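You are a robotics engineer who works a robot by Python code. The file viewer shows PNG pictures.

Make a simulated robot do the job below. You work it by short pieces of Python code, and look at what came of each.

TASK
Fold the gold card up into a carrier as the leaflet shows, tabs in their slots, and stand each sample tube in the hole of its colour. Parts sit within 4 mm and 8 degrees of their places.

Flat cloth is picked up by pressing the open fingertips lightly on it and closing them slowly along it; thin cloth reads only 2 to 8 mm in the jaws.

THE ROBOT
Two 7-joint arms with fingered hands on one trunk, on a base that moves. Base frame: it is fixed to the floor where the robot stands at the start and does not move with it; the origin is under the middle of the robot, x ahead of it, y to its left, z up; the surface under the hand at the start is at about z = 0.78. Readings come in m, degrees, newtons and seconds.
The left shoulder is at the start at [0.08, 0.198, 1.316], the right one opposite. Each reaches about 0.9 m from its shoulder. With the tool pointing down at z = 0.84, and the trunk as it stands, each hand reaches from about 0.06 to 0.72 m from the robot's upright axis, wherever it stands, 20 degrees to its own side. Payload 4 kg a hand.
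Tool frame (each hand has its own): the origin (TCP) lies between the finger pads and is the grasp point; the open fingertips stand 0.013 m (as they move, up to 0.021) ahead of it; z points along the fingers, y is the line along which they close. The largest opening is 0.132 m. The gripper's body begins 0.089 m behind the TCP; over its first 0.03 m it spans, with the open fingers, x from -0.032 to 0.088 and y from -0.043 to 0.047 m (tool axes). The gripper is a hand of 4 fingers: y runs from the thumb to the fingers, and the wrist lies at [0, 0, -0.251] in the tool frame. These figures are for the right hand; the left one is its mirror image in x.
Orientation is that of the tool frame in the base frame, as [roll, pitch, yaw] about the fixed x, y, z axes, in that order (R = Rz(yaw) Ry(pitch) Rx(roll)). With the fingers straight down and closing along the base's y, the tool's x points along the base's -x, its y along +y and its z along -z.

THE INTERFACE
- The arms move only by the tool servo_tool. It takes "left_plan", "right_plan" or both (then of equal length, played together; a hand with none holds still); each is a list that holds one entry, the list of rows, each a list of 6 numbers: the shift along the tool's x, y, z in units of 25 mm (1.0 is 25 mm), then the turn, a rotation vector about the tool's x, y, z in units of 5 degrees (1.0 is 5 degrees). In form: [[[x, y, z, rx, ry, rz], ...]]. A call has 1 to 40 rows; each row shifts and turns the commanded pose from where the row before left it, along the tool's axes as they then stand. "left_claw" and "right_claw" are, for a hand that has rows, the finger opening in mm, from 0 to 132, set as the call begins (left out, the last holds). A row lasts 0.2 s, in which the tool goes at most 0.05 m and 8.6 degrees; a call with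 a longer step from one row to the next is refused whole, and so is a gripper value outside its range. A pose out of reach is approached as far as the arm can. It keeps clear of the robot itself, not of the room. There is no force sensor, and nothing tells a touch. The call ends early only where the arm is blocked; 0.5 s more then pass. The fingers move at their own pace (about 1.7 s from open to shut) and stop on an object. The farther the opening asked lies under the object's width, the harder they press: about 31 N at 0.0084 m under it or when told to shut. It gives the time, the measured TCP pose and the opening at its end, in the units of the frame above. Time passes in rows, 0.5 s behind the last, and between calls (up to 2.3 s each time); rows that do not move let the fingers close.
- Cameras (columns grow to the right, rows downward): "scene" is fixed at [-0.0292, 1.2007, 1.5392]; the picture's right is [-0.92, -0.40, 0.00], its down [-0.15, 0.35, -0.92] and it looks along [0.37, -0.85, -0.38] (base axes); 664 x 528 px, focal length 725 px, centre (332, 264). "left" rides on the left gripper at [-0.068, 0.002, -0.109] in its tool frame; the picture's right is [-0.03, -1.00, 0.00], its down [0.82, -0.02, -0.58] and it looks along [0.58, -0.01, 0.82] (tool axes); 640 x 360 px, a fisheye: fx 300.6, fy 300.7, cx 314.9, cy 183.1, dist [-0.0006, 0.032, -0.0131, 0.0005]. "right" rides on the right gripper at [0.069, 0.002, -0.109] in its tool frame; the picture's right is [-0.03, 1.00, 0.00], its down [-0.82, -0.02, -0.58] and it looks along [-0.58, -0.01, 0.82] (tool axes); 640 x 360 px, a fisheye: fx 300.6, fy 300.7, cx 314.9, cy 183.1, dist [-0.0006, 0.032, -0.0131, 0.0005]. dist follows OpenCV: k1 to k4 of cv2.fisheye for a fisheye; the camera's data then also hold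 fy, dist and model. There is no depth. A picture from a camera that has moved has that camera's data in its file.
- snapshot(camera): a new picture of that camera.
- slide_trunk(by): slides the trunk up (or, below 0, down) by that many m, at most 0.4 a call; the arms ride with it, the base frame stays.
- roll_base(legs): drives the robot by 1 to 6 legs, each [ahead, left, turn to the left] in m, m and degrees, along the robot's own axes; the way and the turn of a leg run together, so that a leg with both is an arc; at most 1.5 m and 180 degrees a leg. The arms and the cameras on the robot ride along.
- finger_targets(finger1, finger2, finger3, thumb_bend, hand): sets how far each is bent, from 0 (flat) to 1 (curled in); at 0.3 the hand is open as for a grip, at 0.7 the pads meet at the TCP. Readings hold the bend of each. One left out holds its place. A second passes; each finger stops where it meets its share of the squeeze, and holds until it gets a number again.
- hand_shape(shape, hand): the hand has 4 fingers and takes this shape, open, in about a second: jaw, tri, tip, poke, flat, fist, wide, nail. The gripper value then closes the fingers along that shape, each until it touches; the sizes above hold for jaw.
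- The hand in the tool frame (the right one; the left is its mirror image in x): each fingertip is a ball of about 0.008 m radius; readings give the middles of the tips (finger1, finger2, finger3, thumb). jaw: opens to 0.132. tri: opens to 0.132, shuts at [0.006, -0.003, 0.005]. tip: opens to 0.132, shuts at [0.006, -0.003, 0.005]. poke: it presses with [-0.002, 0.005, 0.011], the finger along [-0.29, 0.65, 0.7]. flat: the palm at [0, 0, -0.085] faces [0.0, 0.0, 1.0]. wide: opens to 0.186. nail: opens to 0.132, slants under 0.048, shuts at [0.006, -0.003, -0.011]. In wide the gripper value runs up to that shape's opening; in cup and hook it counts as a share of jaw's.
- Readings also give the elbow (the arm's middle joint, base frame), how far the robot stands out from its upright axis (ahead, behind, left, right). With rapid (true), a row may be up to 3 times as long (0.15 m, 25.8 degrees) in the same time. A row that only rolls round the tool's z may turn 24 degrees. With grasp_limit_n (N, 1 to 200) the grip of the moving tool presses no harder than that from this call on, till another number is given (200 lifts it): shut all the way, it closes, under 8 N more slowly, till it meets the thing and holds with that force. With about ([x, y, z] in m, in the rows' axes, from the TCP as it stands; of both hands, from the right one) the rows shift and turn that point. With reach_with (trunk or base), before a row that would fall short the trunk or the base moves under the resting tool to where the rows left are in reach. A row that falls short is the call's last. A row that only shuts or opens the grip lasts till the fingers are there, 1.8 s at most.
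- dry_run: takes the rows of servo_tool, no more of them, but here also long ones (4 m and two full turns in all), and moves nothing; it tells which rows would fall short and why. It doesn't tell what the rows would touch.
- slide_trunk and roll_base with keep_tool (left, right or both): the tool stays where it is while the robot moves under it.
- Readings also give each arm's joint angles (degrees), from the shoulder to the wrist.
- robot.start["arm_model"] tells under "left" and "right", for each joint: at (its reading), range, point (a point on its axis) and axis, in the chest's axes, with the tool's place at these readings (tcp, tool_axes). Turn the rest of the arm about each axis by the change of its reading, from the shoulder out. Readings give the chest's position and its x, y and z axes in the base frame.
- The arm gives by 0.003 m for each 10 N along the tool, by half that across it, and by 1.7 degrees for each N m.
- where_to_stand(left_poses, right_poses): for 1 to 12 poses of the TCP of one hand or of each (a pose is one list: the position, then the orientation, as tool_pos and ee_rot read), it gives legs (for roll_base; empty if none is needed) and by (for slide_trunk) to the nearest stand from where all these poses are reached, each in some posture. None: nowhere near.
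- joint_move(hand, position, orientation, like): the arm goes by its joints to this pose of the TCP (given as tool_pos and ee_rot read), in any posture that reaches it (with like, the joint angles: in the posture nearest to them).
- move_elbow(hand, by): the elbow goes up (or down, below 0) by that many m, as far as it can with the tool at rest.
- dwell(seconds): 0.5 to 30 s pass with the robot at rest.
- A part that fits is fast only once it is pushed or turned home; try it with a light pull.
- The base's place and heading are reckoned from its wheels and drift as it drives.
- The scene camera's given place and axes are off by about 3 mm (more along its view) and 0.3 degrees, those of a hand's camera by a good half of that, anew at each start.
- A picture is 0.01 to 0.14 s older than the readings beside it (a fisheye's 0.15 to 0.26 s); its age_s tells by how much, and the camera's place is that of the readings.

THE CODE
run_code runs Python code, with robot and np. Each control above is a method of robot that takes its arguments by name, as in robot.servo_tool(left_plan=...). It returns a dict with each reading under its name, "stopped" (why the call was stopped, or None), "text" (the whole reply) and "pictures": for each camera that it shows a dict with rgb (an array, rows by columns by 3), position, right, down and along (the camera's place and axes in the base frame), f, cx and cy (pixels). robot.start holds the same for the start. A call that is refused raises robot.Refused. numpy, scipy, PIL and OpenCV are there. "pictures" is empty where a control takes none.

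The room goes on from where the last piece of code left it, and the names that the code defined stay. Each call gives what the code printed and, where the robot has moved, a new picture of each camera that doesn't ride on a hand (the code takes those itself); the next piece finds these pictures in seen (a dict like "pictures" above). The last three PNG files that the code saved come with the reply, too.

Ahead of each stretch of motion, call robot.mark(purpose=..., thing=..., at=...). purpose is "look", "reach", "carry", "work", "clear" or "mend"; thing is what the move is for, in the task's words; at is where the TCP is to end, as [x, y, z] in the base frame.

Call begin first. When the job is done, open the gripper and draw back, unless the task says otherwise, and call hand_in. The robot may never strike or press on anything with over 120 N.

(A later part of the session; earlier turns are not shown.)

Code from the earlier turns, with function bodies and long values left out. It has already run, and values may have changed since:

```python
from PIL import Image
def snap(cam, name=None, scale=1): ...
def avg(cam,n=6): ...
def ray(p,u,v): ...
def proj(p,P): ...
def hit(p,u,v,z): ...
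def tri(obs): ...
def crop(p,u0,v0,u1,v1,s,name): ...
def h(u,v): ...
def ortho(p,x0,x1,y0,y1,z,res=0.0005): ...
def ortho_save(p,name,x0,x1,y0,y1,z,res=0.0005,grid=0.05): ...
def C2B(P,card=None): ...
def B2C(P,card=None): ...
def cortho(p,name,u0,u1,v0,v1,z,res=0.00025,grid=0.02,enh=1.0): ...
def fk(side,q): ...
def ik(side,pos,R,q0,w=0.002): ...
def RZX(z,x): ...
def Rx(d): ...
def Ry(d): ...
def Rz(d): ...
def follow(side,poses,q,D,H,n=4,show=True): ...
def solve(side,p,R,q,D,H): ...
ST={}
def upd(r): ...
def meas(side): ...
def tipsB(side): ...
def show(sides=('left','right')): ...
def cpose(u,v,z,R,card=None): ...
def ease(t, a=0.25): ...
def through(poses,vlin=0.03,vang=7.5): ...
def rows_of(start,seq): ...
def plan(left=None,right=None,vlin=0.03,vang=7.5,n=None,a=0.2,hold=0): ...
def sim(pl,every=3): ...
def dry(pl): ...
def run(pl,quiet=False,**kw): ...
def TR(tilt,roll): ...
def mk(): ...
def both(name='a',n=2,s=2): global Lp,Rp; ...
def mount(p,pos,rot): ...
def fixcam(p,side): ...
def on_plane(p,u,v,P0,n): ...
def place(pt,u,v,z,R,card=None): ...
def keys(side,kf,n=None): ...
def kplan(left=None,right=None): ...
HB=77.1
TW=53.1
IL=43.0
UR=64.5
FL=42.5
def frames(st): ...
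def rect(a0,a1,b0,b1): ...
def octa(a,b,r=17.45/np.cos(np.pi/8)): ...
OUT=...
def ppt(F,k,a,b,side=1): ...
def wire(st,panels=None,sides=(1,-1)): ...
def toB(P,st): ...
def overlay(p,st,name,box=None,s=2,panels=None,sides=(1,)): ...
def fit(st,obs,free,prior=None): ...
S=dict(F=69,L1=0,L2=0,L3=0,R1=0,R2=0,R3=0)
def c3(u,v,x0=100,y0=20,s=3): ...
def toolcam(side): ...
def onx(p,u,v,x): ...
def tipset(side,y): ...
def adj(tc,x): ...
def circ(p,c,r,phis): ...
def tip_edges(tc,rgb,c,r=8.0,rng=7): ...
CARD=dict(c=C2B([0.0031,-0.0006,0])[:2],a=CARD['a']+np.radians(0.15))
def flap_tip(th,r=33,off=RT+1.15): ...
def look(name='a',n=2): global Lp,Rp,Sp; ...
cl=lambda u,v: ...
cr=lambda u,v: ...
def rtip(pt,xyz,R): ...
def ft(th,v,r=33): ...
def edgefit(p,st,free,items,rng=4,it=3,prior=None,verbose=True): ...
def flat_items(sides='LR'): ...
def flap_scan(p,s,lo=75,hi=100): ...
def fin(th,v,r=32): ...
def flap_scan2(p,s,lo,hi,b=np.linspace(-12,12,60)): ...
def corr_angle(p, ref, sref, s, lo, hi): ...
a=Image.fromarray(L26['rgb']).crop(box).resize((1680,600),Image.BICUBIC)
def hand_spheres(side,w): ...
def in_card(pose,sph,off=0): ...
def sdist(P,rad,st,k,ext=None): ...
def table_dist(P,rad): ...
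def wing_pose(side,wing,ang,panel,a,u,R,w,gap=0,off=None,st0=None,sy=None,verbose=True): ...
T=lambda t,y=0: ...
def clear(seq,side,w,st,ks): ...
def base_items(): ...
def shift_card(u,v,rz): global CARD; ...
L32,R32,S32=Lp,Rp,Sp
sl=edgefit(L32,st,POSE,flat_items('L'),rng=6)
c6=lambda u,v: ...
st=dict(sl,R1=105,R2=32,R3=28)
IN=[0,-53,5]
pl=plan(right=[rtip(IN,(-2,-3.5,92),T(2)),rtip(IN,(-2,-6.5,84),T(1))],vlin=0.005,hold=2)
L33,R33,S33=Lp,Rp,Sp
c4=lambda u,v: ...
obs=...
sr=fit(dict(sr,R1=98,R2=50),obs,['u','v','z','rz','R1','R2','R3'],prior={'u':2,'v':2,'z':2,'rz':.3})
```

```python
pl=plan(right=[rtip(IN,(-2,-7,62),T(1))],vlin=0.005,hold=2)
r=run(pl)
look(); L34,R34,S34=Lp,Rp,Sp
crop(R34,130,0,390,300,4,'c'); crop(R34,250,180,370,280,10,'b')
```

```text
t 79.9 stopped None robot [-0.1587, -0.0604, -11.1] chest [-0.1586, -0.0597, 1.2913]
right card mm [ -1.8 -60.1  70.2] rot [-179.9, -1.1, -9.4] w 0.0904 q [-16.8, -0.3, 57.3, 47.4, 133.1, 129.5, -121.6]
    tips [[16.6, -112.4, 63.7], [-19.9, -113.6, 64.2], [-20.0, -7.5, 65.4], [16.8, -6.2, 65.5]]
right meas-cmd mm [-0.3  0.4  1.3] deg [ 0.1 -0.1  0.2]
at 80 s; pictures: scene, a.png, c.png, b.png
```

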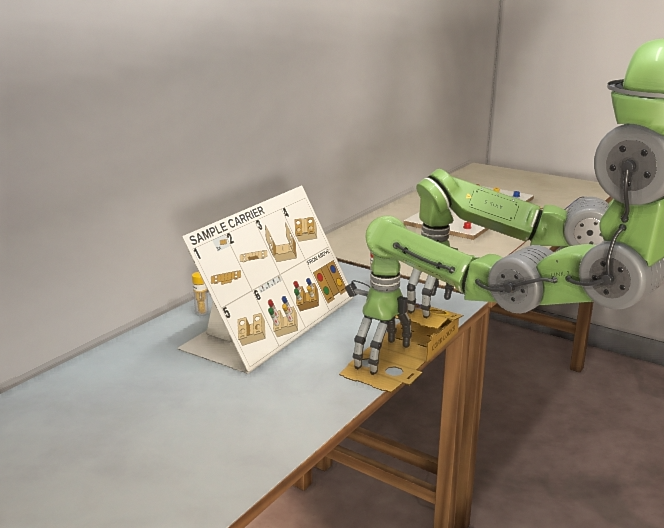

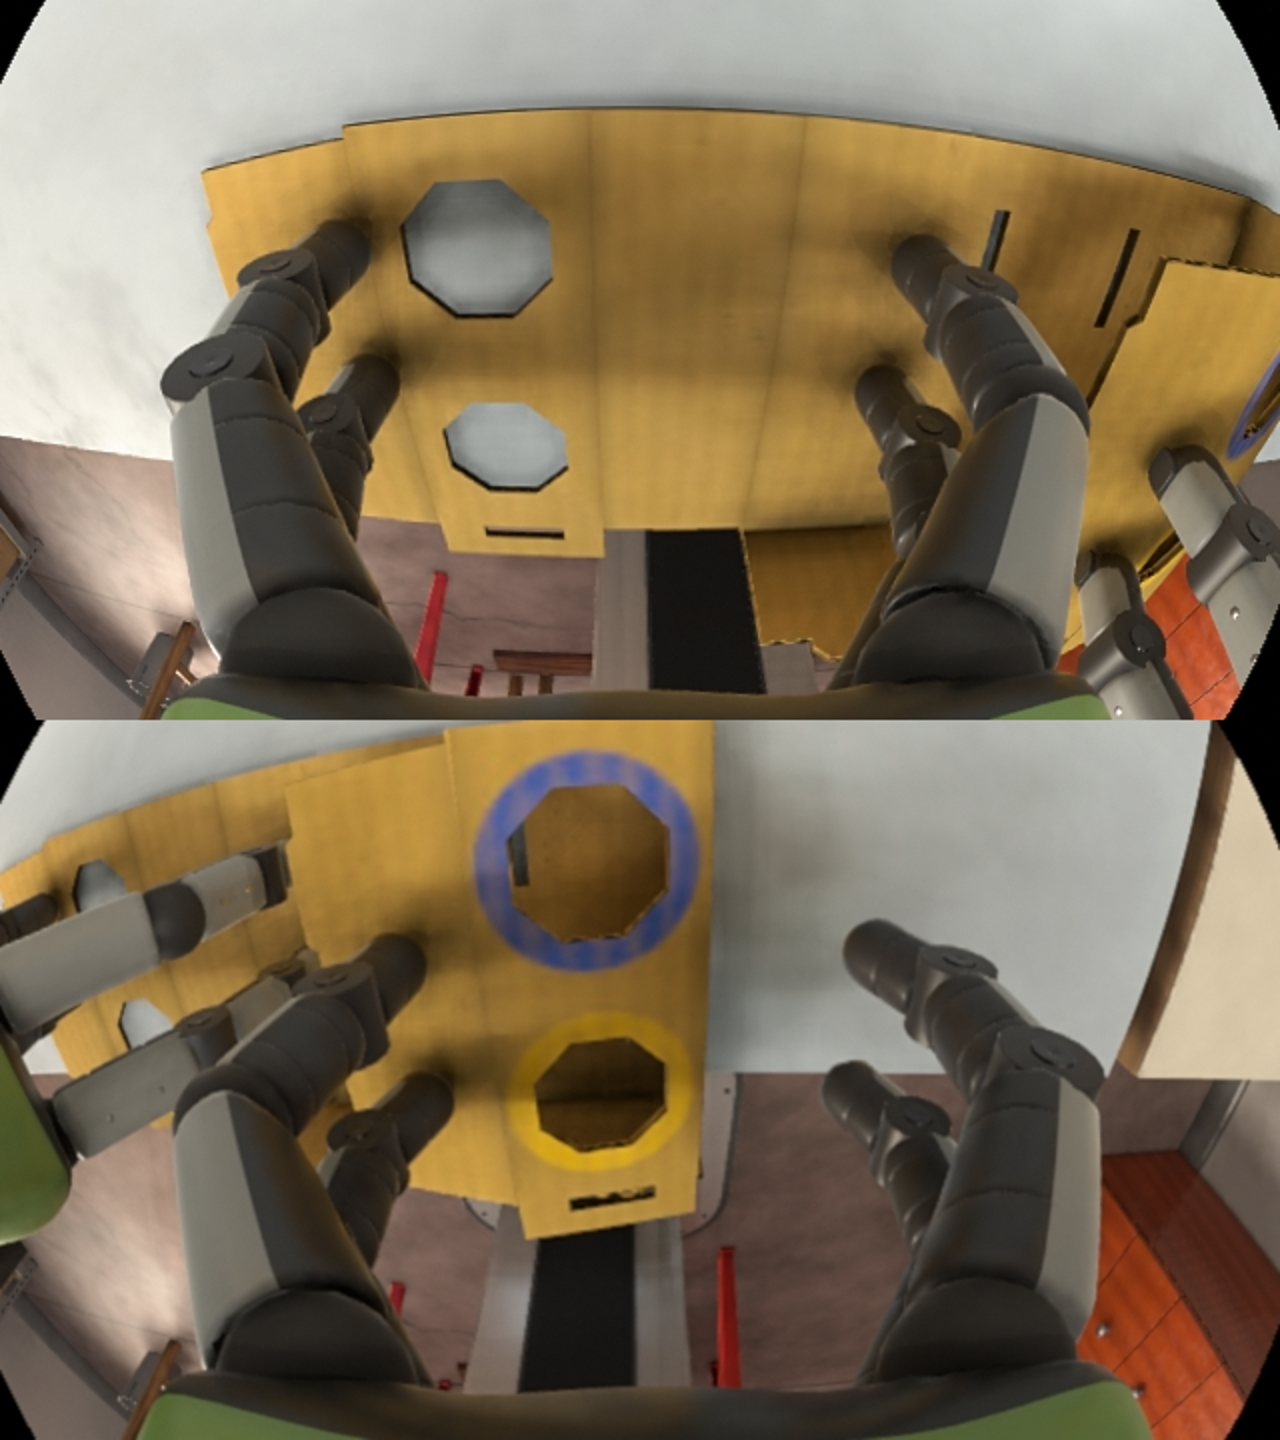

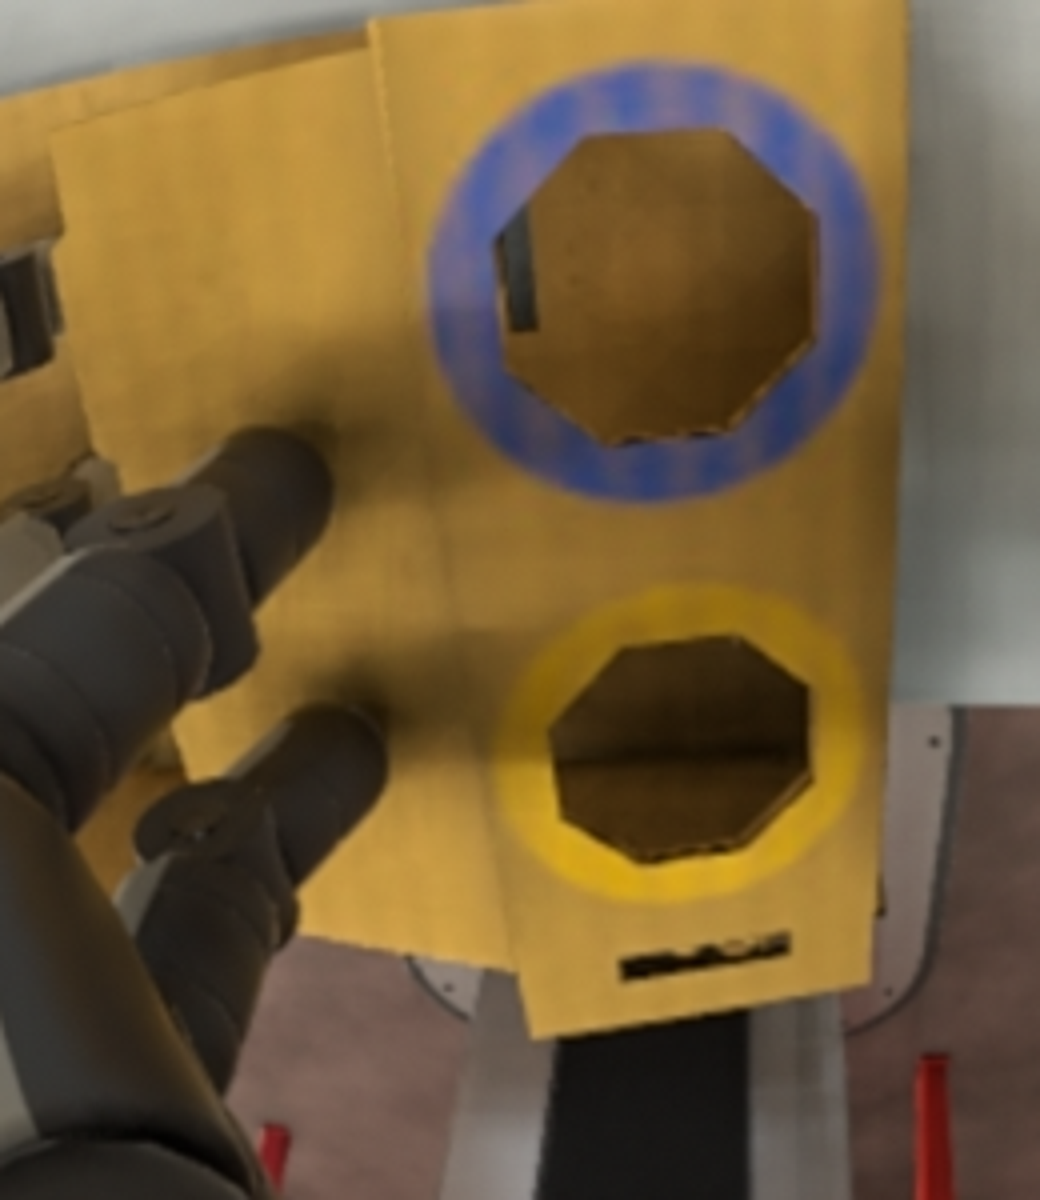

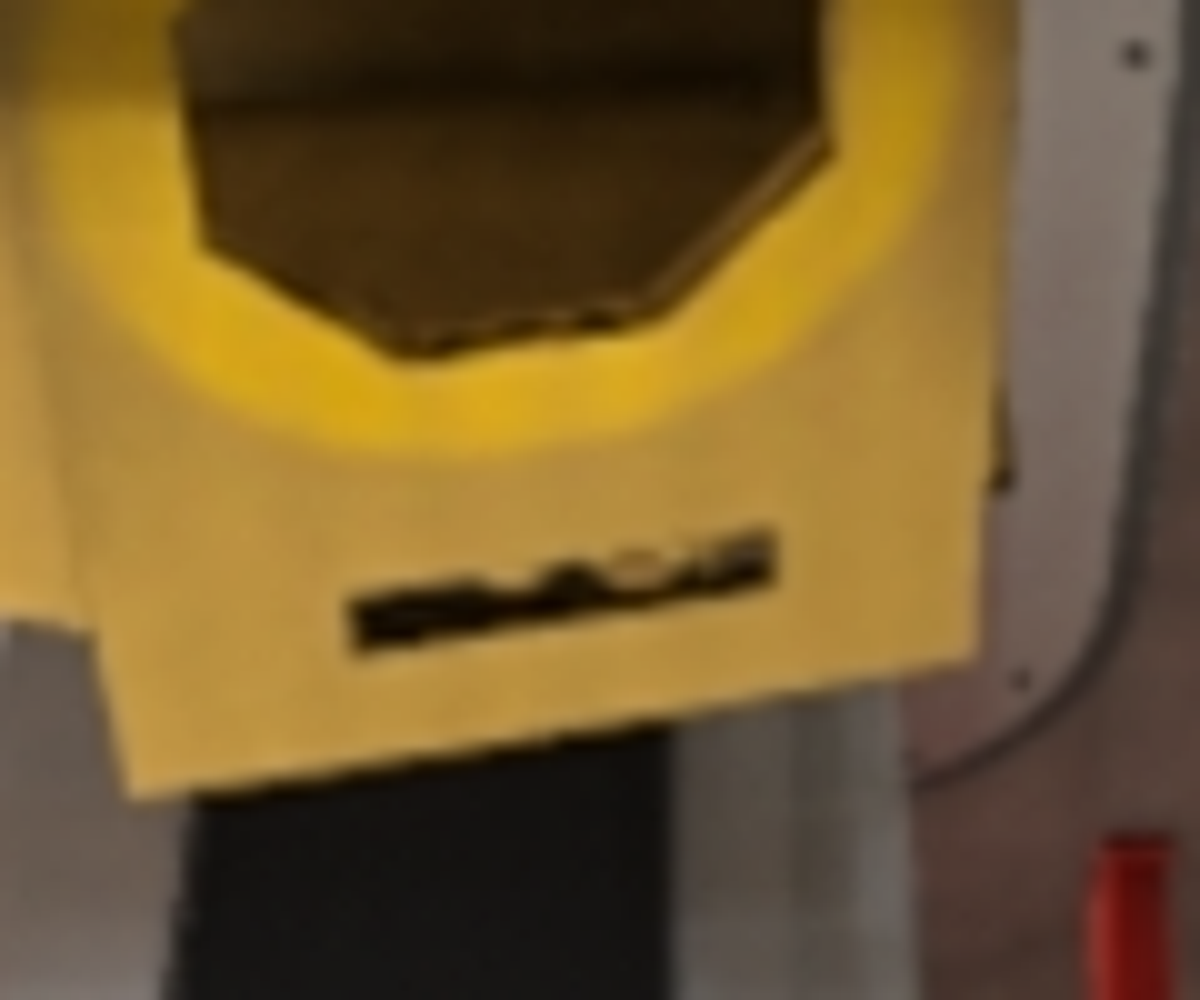

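```python
import inspect
print(CARD)
print(S)
look()
show()
```

```text
{'c': array([ 0.3606, -0.1665]), 'a': np.float64(-0.16755160819145562)}
{'F': 90.5, 'L1': 0, 'L2': 0, 'L3': 0, 'R1': 0, 'R2': 0, 'R3': 0}
t 79.9 stopped None robot [-0.1587, -0.0604, -11.1] chest [-0.1586, -0.0597, 1.2913]
left card mm [ 18.2 114.7  15.3] rot [-180.0, -0.1, 169.2] w 0.1157 q [-10.6, 2.3, 53.1, 39.5, 141.0, 116.5, -118.1]
    tips [[38.1, 180.5, 10.3], [1.9, 181.9, 10.6], [-1.0, 48.8, 10.4], [35.2, 48.3, 11.0]]
right card mm [ -1.8 -60.1  70.2] rot [-179.9, -1.1, -9.4] w 0.0904 q [-16.8, -0.3, 57.3, 47.4, 133.1, 129.5, -121.6]
    tips [[16.6, -112.4, 63.7], [-19.9, -113.6, 64.2], [-20.0, -7.5, 65.4], [16.8, -6.2, 65.5]]
at 80 s; pictures: a.png
```

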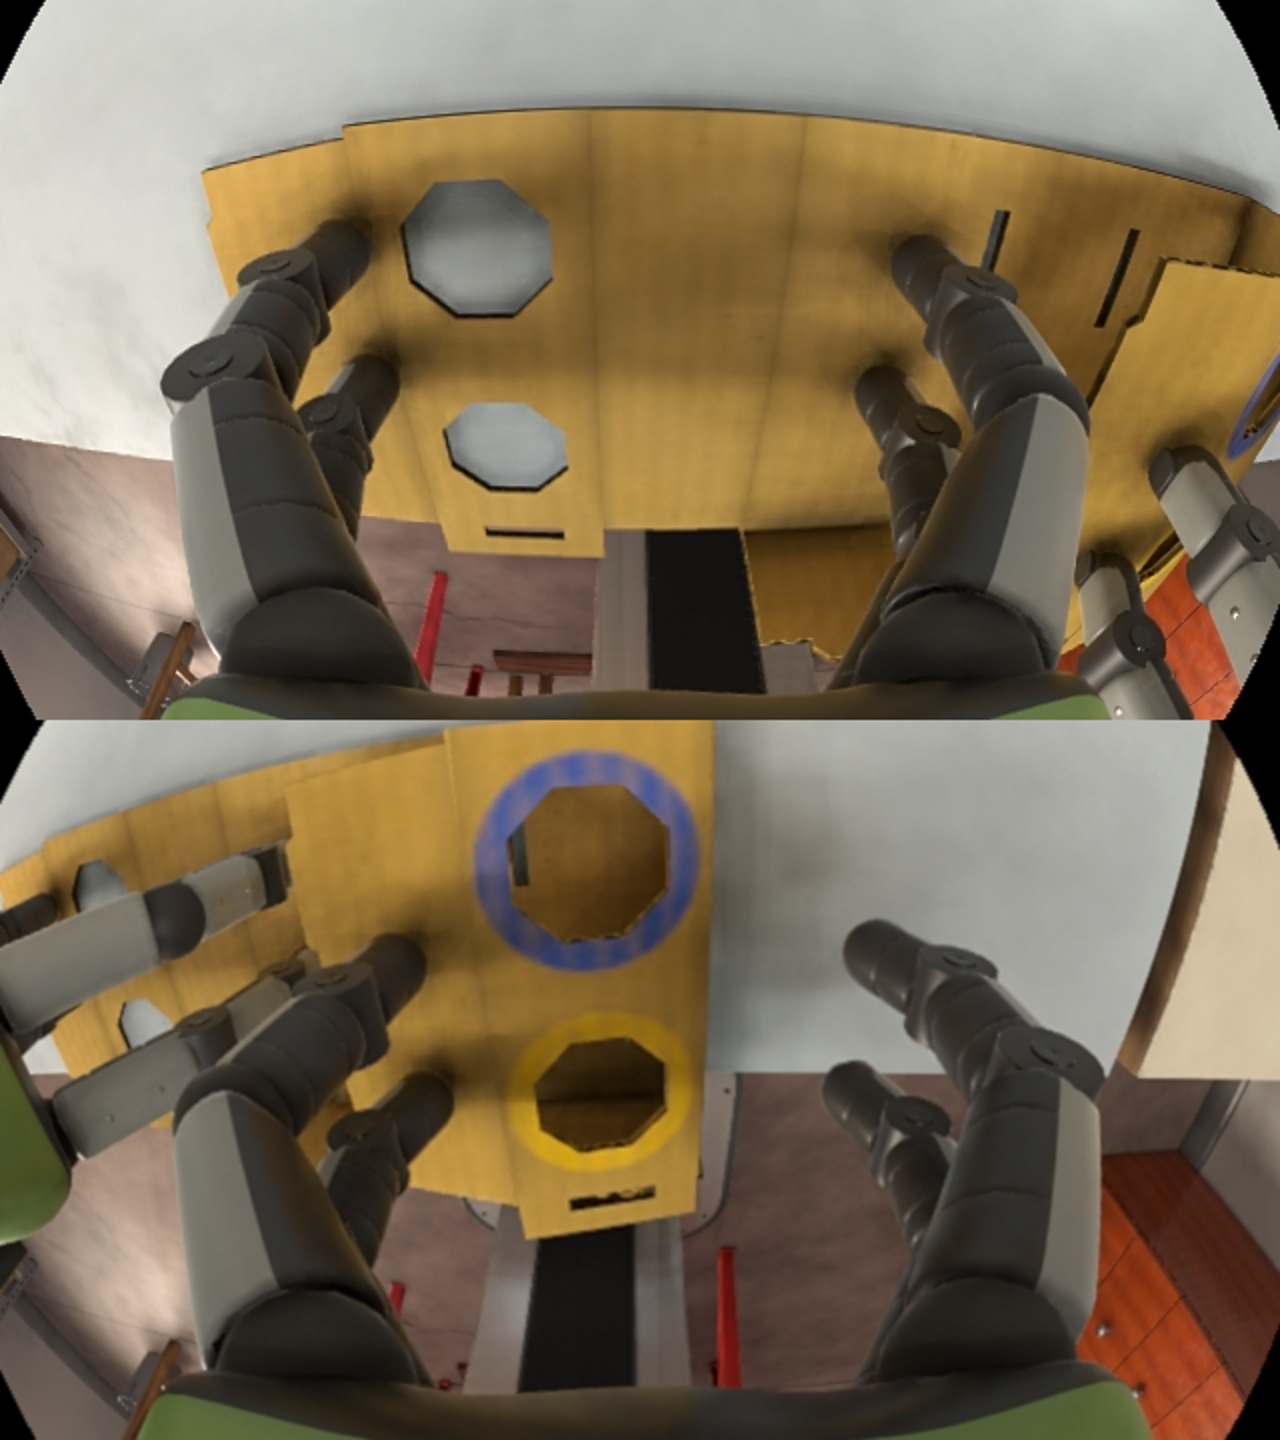

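```python
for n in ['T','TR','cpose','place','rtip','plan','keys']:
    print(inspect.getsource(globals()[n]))
st=dict(S,R1=92,R2=76,R3=26)
it=[('R2',p,-1) for p in OUT['2']]+[('R3',OUT['3'][0],-1)]
st1=edgefit(Rp,st,it,['R1','R2','R3','u'],rng=5) if True else None
a=overlay(Rp,st1,None,(100,0,420,300),3,panels=['R2','R3','F','base'],sides=(-1,))
Image.fromarray(a).save('a.png')
crop(Sp,330,220,560,400,5,'s')
print(proj(Sp,C2B([0,0,0])))
```

```text
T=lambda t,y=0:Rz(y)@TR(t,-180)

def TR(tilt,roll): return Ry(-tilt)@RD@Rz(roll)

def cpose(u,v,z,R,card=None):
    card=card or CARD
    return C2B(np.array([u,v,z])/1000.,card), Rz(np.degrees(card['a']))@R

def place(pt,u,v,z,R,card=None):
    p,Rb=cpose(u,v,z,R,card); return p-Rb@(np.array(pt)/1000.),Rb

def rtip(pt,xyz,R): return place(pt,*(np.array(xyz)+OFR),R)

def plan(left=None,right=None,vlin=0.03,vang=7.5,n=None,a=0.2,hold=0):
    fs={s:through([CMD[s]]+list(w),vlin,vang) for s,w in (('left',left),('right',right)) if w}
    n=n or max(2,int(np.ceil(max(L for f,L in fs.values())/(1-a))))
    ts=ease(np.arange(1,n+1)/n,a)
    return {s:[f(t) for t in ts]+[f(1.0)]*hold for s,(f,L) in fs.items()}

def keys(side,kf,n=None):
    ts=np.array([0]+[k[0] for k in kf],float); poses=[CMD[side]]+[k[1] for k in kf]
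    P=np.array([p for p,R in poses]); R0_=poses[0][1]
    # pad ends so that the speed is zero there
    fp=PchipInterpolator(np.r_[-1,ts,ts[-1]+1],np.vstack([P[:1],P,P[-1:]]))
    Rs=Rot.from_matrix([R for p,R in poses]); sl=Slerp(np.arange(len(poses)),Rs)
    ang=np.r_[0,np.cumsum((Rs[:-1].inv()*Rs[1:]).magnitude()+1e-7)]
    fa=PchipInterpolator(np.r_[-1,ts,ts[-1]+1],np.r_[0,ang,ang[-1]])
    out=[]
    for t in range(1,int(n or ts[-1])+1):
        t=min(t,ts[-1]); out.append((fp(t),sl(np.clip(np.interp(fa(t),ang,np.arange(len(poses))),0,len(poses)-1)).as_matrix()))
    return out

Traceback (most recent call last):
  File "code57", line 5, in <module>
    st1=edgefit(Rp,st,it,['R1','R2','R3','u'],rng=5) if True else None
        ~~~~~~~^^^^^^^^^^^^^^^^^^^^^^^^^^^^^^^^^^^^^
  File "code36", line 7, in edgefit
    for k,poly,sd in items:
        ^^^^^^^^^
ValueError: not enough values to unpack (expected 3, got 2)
at 80 s; pictures: none, as the robot has not moved
```

```python
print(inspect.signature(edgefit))
st1=edgefit(Rp,st,items=it,free=['R1','R2','R3','u'],rng=5)
a=overlay(Rp,st1,None,(100,0,420,300),3,panels=['R2','R3','F','base'],sides=(-1,))
Image.fromarray(a).save('a.png')
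c=proj(Sp,C2B([0,0,0])).astype(int); print(c)
crop(Sp,c[0]-90,c[1]-90,c[0]+90,c[1]+60,6,'s')
```

```text
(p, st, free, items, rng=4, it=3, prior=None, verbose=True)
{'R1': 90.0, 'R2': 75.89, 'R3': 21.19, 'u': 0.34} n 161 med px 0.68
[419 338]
at 80 s; pictures: a.png, s.png
```

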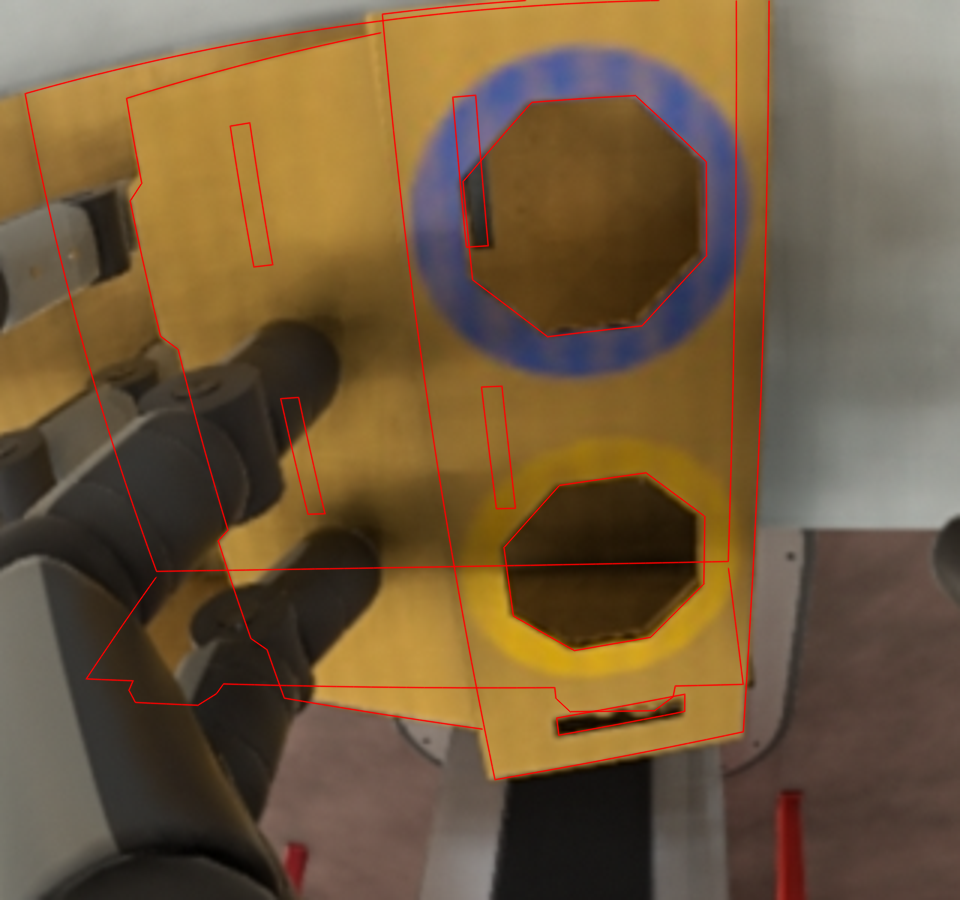

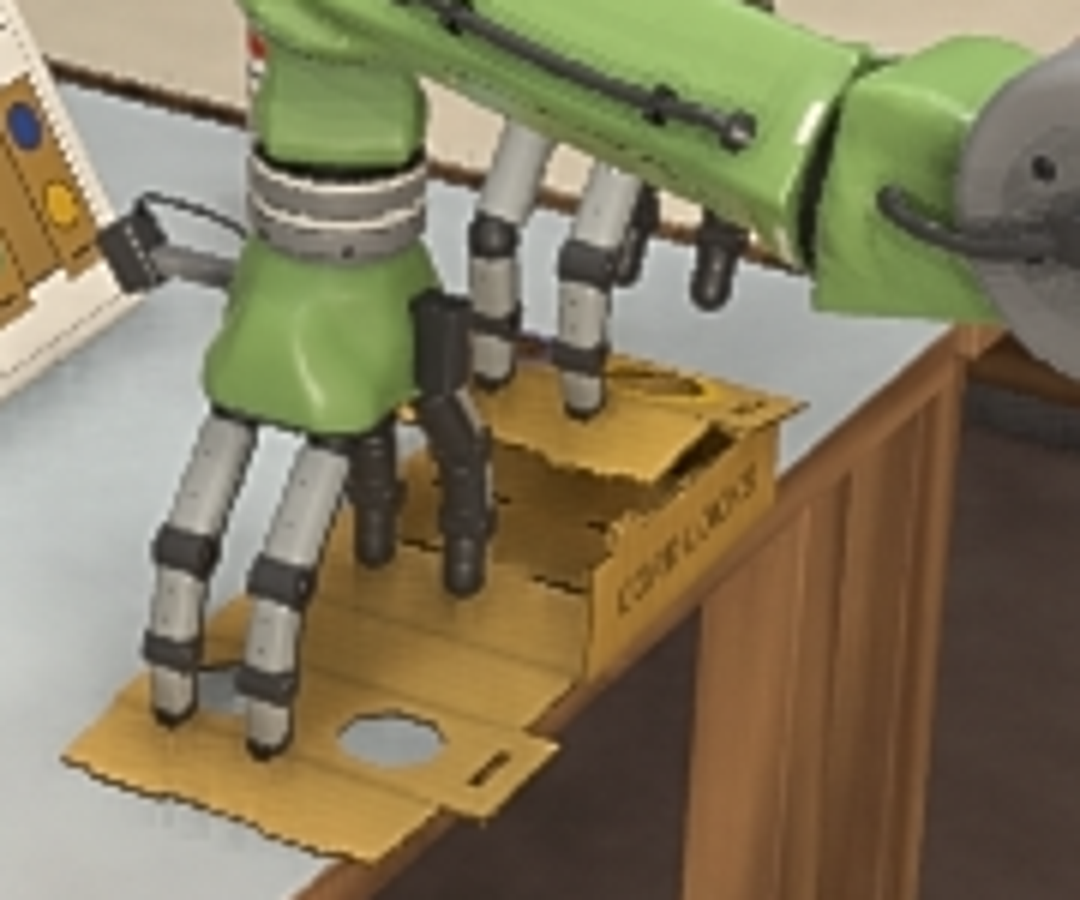

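```python
def flap_tip(g,a,sg=-1):
    g=np.radians(g); v=24.0-a*np.cos(g)-10.35*np.sin(g); z=45.9-a*np.sin(g)+10.35*np.cos(g)
    return (-2,sg*v,z)
way=[rtip(IN,flap_tip(g,a),T(1)) for g,a in ((23,15.5),(42,20),(62,24))]
print([np.round(flap_tip(g,a),1) for g,a in ((23,15.5),(42,20),(62,24))])
robot.mark(purpose='work',thing='right top and inner flap of the card',at=[float(x) for x in way[-1][0]])
pl=kplan(right=[(3,way[0]),(5,way[1]),(8,way[2]),(9,way[2])])
run(pl)
look()
st1=edgefit(Rp,dict(S,R1=90,R2=90,R3=60),items=[('R2',p,-1) for p in OUT['2']],free=['R1','R2','u'],rng=5)
a=overlay(Rp,st1,None,(100,0,420,300),3,panels=['R2','R3','F','base'],sides=(-1,))
Image.fromarray(a).save('b.png')
crop(Sp,c[0]-90,c[1]-90,c[0]+90,c[1]+60,6,'s')
```

```text
[array([-2. , -5.7, 49.4]), array([-2. , -2.2, 40.2]), array([-2. , -3.6, 29.6])]
t 82.2 stopped None robot [-0.1587, -0.0603, -11.1] chest [-0.1589, -0.0607, 1.291]
right card mm [ -0.5 -54.6  40.4] rot [-179.5, -1.3, -9.4] w 0.091 q [-17.1, 1.1, 51.6, 47.9, 137.3, 123.2, -117.3]
    tips [[18.0, -106.9, 33.6], [-18.5, -108.1, 33.9], [-18.6, -0.7, 36.0], [17.7, -0.3, 35.6]]
right meas-cmd mm [1.  2.5 3.9] deg [ 0.5 -0.3  0.2]
{'R1': 90.16, 'R2': 86.45, 'u': 0.58} n 117 med px 0.51
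at 82 s; pictures: scene, a.png, b.png, s.png
```

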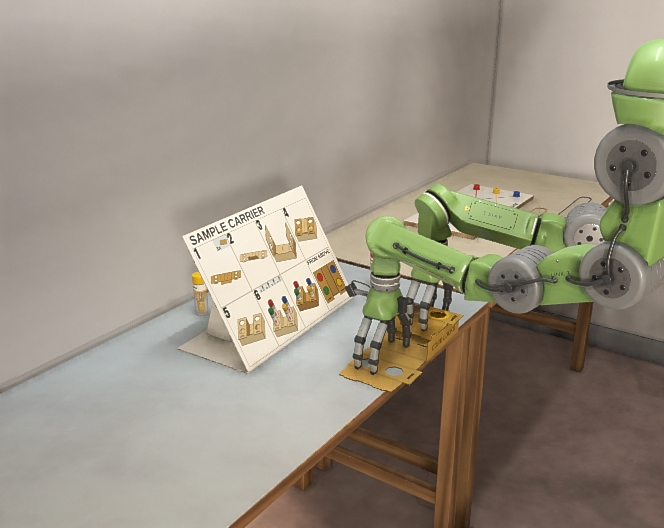

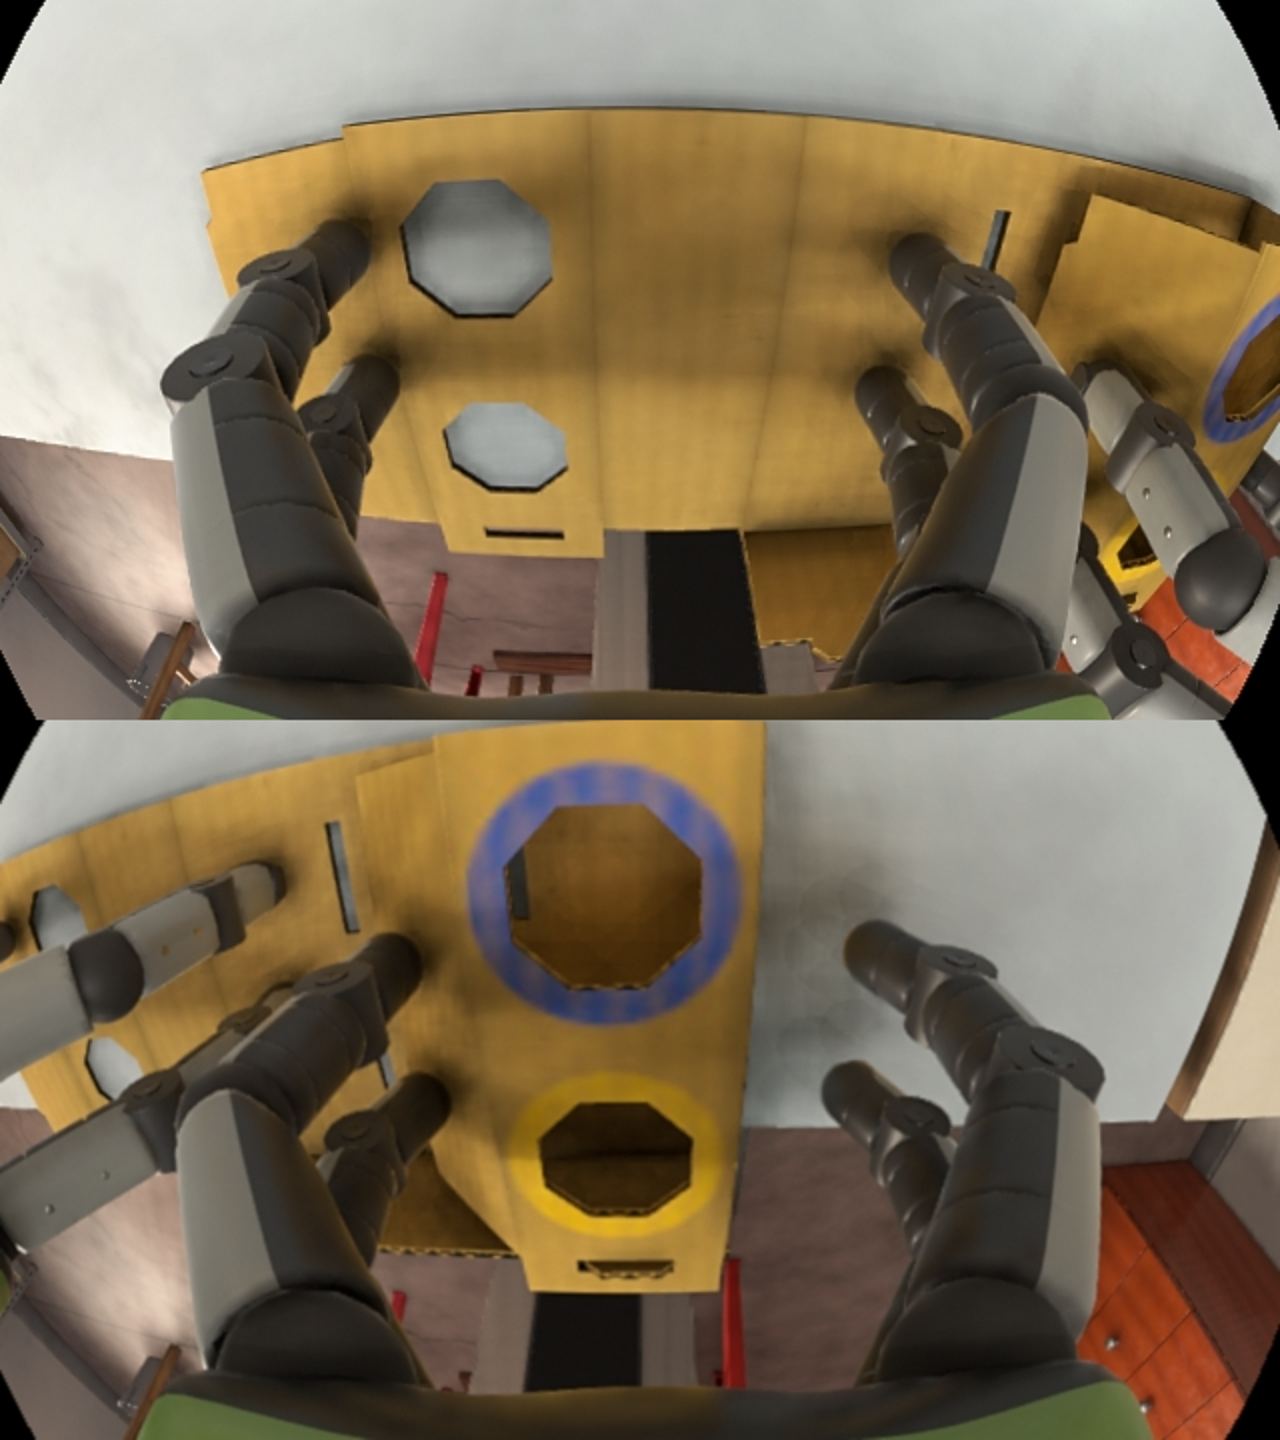

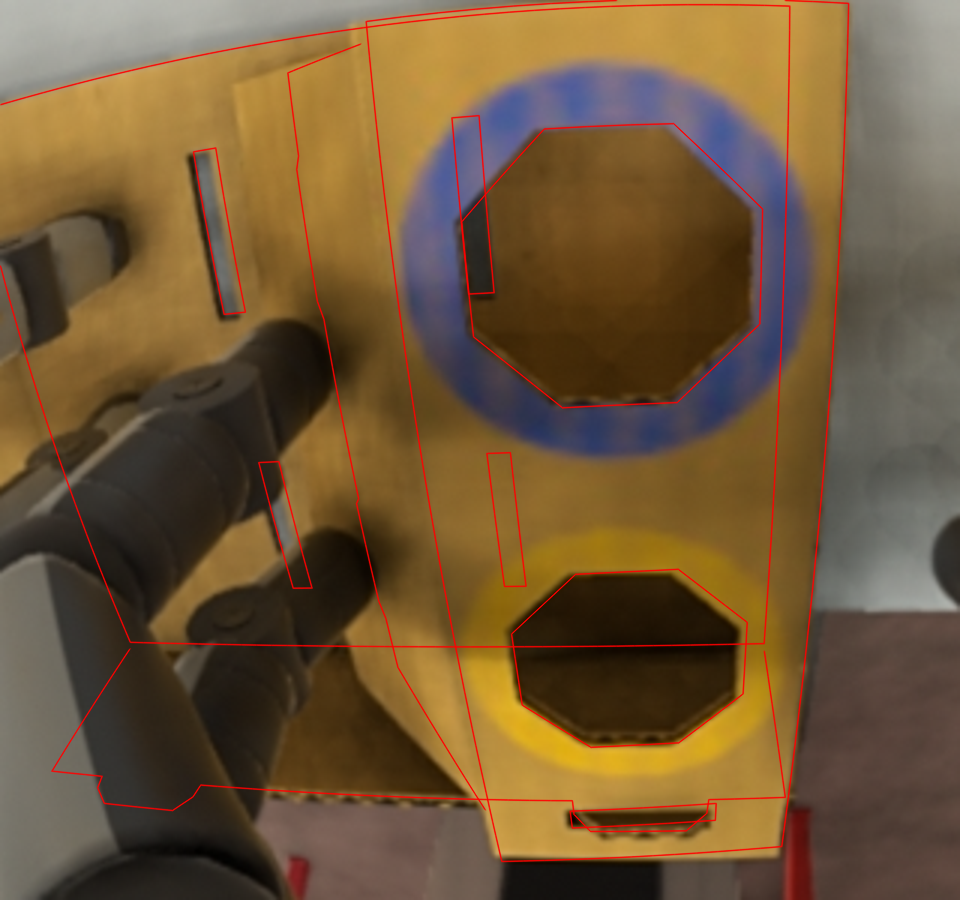

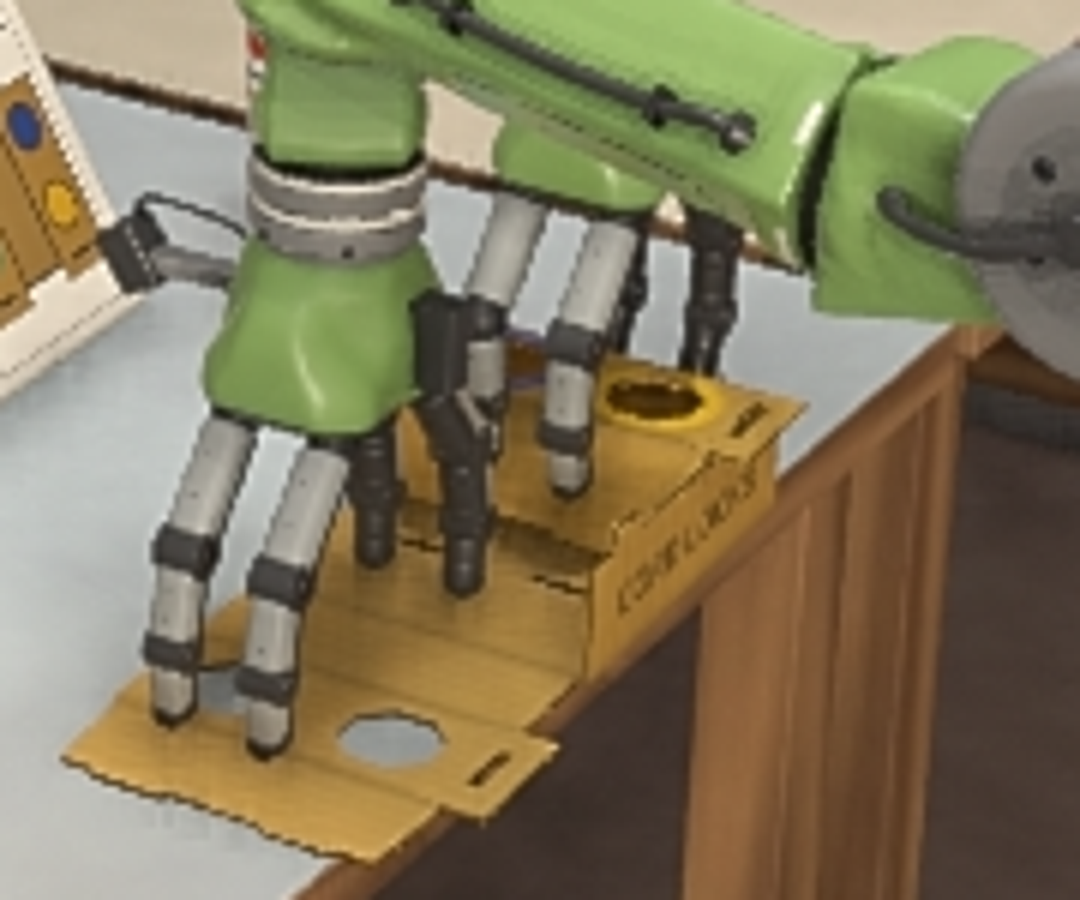

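```python
stb=edgefit(Lp,dict(S),free=['u','v','rz'],items=flat_items('L'))
it3=[('R3',OUT['3'][0][5:],-1),('R2',OUT['2'][2],-1),('R2',OUT['2'][0][2:4],-1)]
st2=edgefit(Lp,dict(stb,R1=90,R2=90,R3=48),free=['R2','R3'],items=it3,rng=6)
a=overlay(Lp,st2,None,(440,60,640,330),4,panels=['R1','R2','R3','F','base'],sides=(-1,))
b=overlay(Rp,st2,None,(130,20,400,290),4,panels=['R2','R3','F','base'],sides=(-1,))
Image.fromarray(np.hstack([a,b])).save('b.png')
```

```text
{'u': 0.39, 'v': 1.23, 'rz': -0.13} n 220 med px 0.49
{'R2': 95.15, 'R3': 29.45} n 24 med px 0.51
at 82 s; pictures: b.png
```

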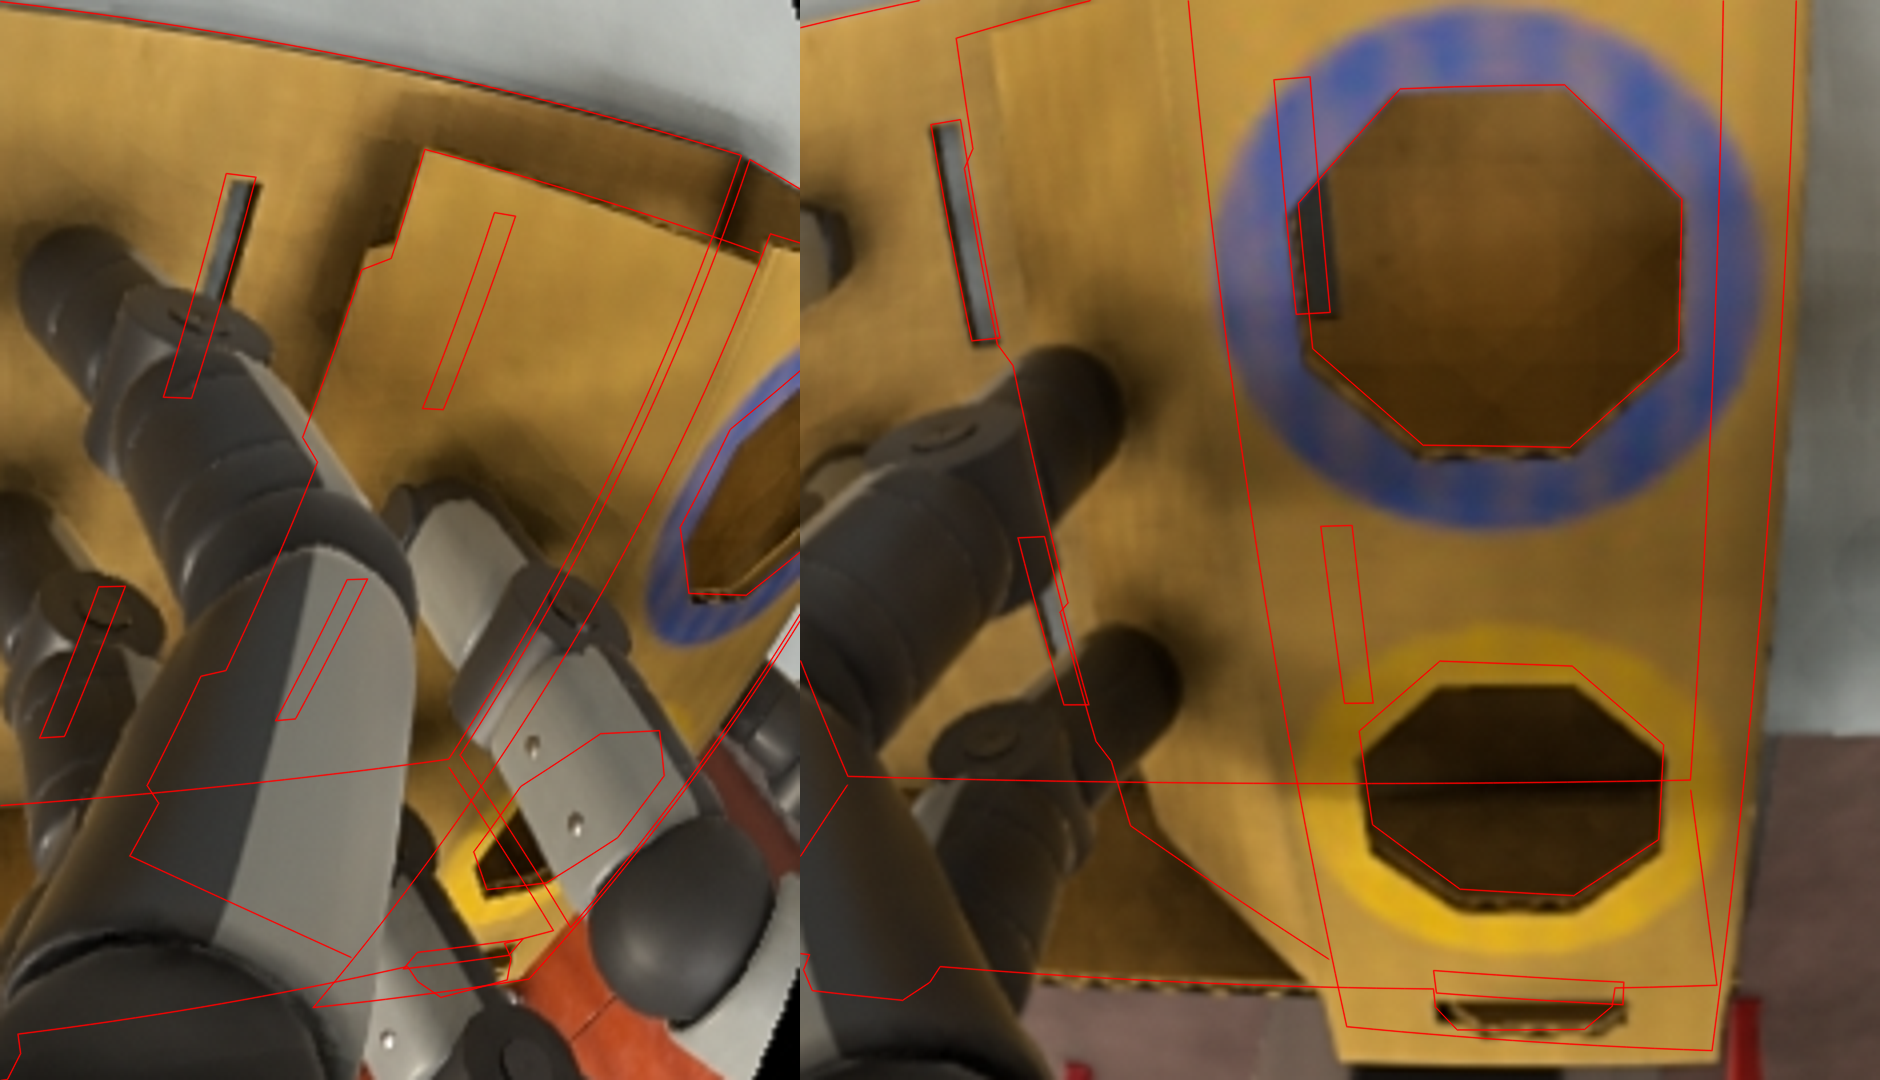

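```python
cl=lambda x,y:c3(x,y,440,60,4); cr=lambda x,y:c3(x-800,y,130,20,4)
for nm,a,b in (('flap rear corner',(425,150),(992,35)),('blue hole inner-front vertex',(688,592),(1302,356)),):
    X,e=tri([(Lp,*cl(*a)),(Rp,*cr(*b))]); print(nm,np.round(B2C(X)*1000,1),np.round(np.array(e)*1000,1))
print(Rp['give'],Lp['give'])
st3=edgefit(Rp,dict(S,R1=90,R2=88,R3=48),free=['R1','R2','u','ry','rz'],items=[('R2',p,-1) for p in OUT['2']],rng=5)
st4=edgefit(Rp,dict(S,R1=90,R2=88,R3=48),free=['u','v','rz'],items=base_items(),rng=4)
a=overlay(Lp,st3,None,(440,60,640,330),4,panels=['R1','R2','R3','F','base'],sides=(-1,))
b=overlay(Rp,st3,None,(130,20,400,290),4,panels=['R2','R3','F','base'],sides=(-1,))
Image.fromarray(np.hstack([a,b])).save('b.png')
```

```text
flap rear corner [58.6  9.7 14.5] [0.2 0.2]
blue hole inner-front vertex [ 23.8 -30.9  48.6] [3.1 3.1]
[-2.6653  1.8314  2.2994] [ 1.2172 -0.4952 -1.2897]
{'R1': 90.21, 'R2': 88.76, 'u': -0.32, 'ry': 1.44, 'rz': -0.6} n 129 med px 0.44
{'u': 0.87, 'v': -0.03, 'rz': 0.23} n 79 med px 0.26
at 82 s; pictures: b.png
```

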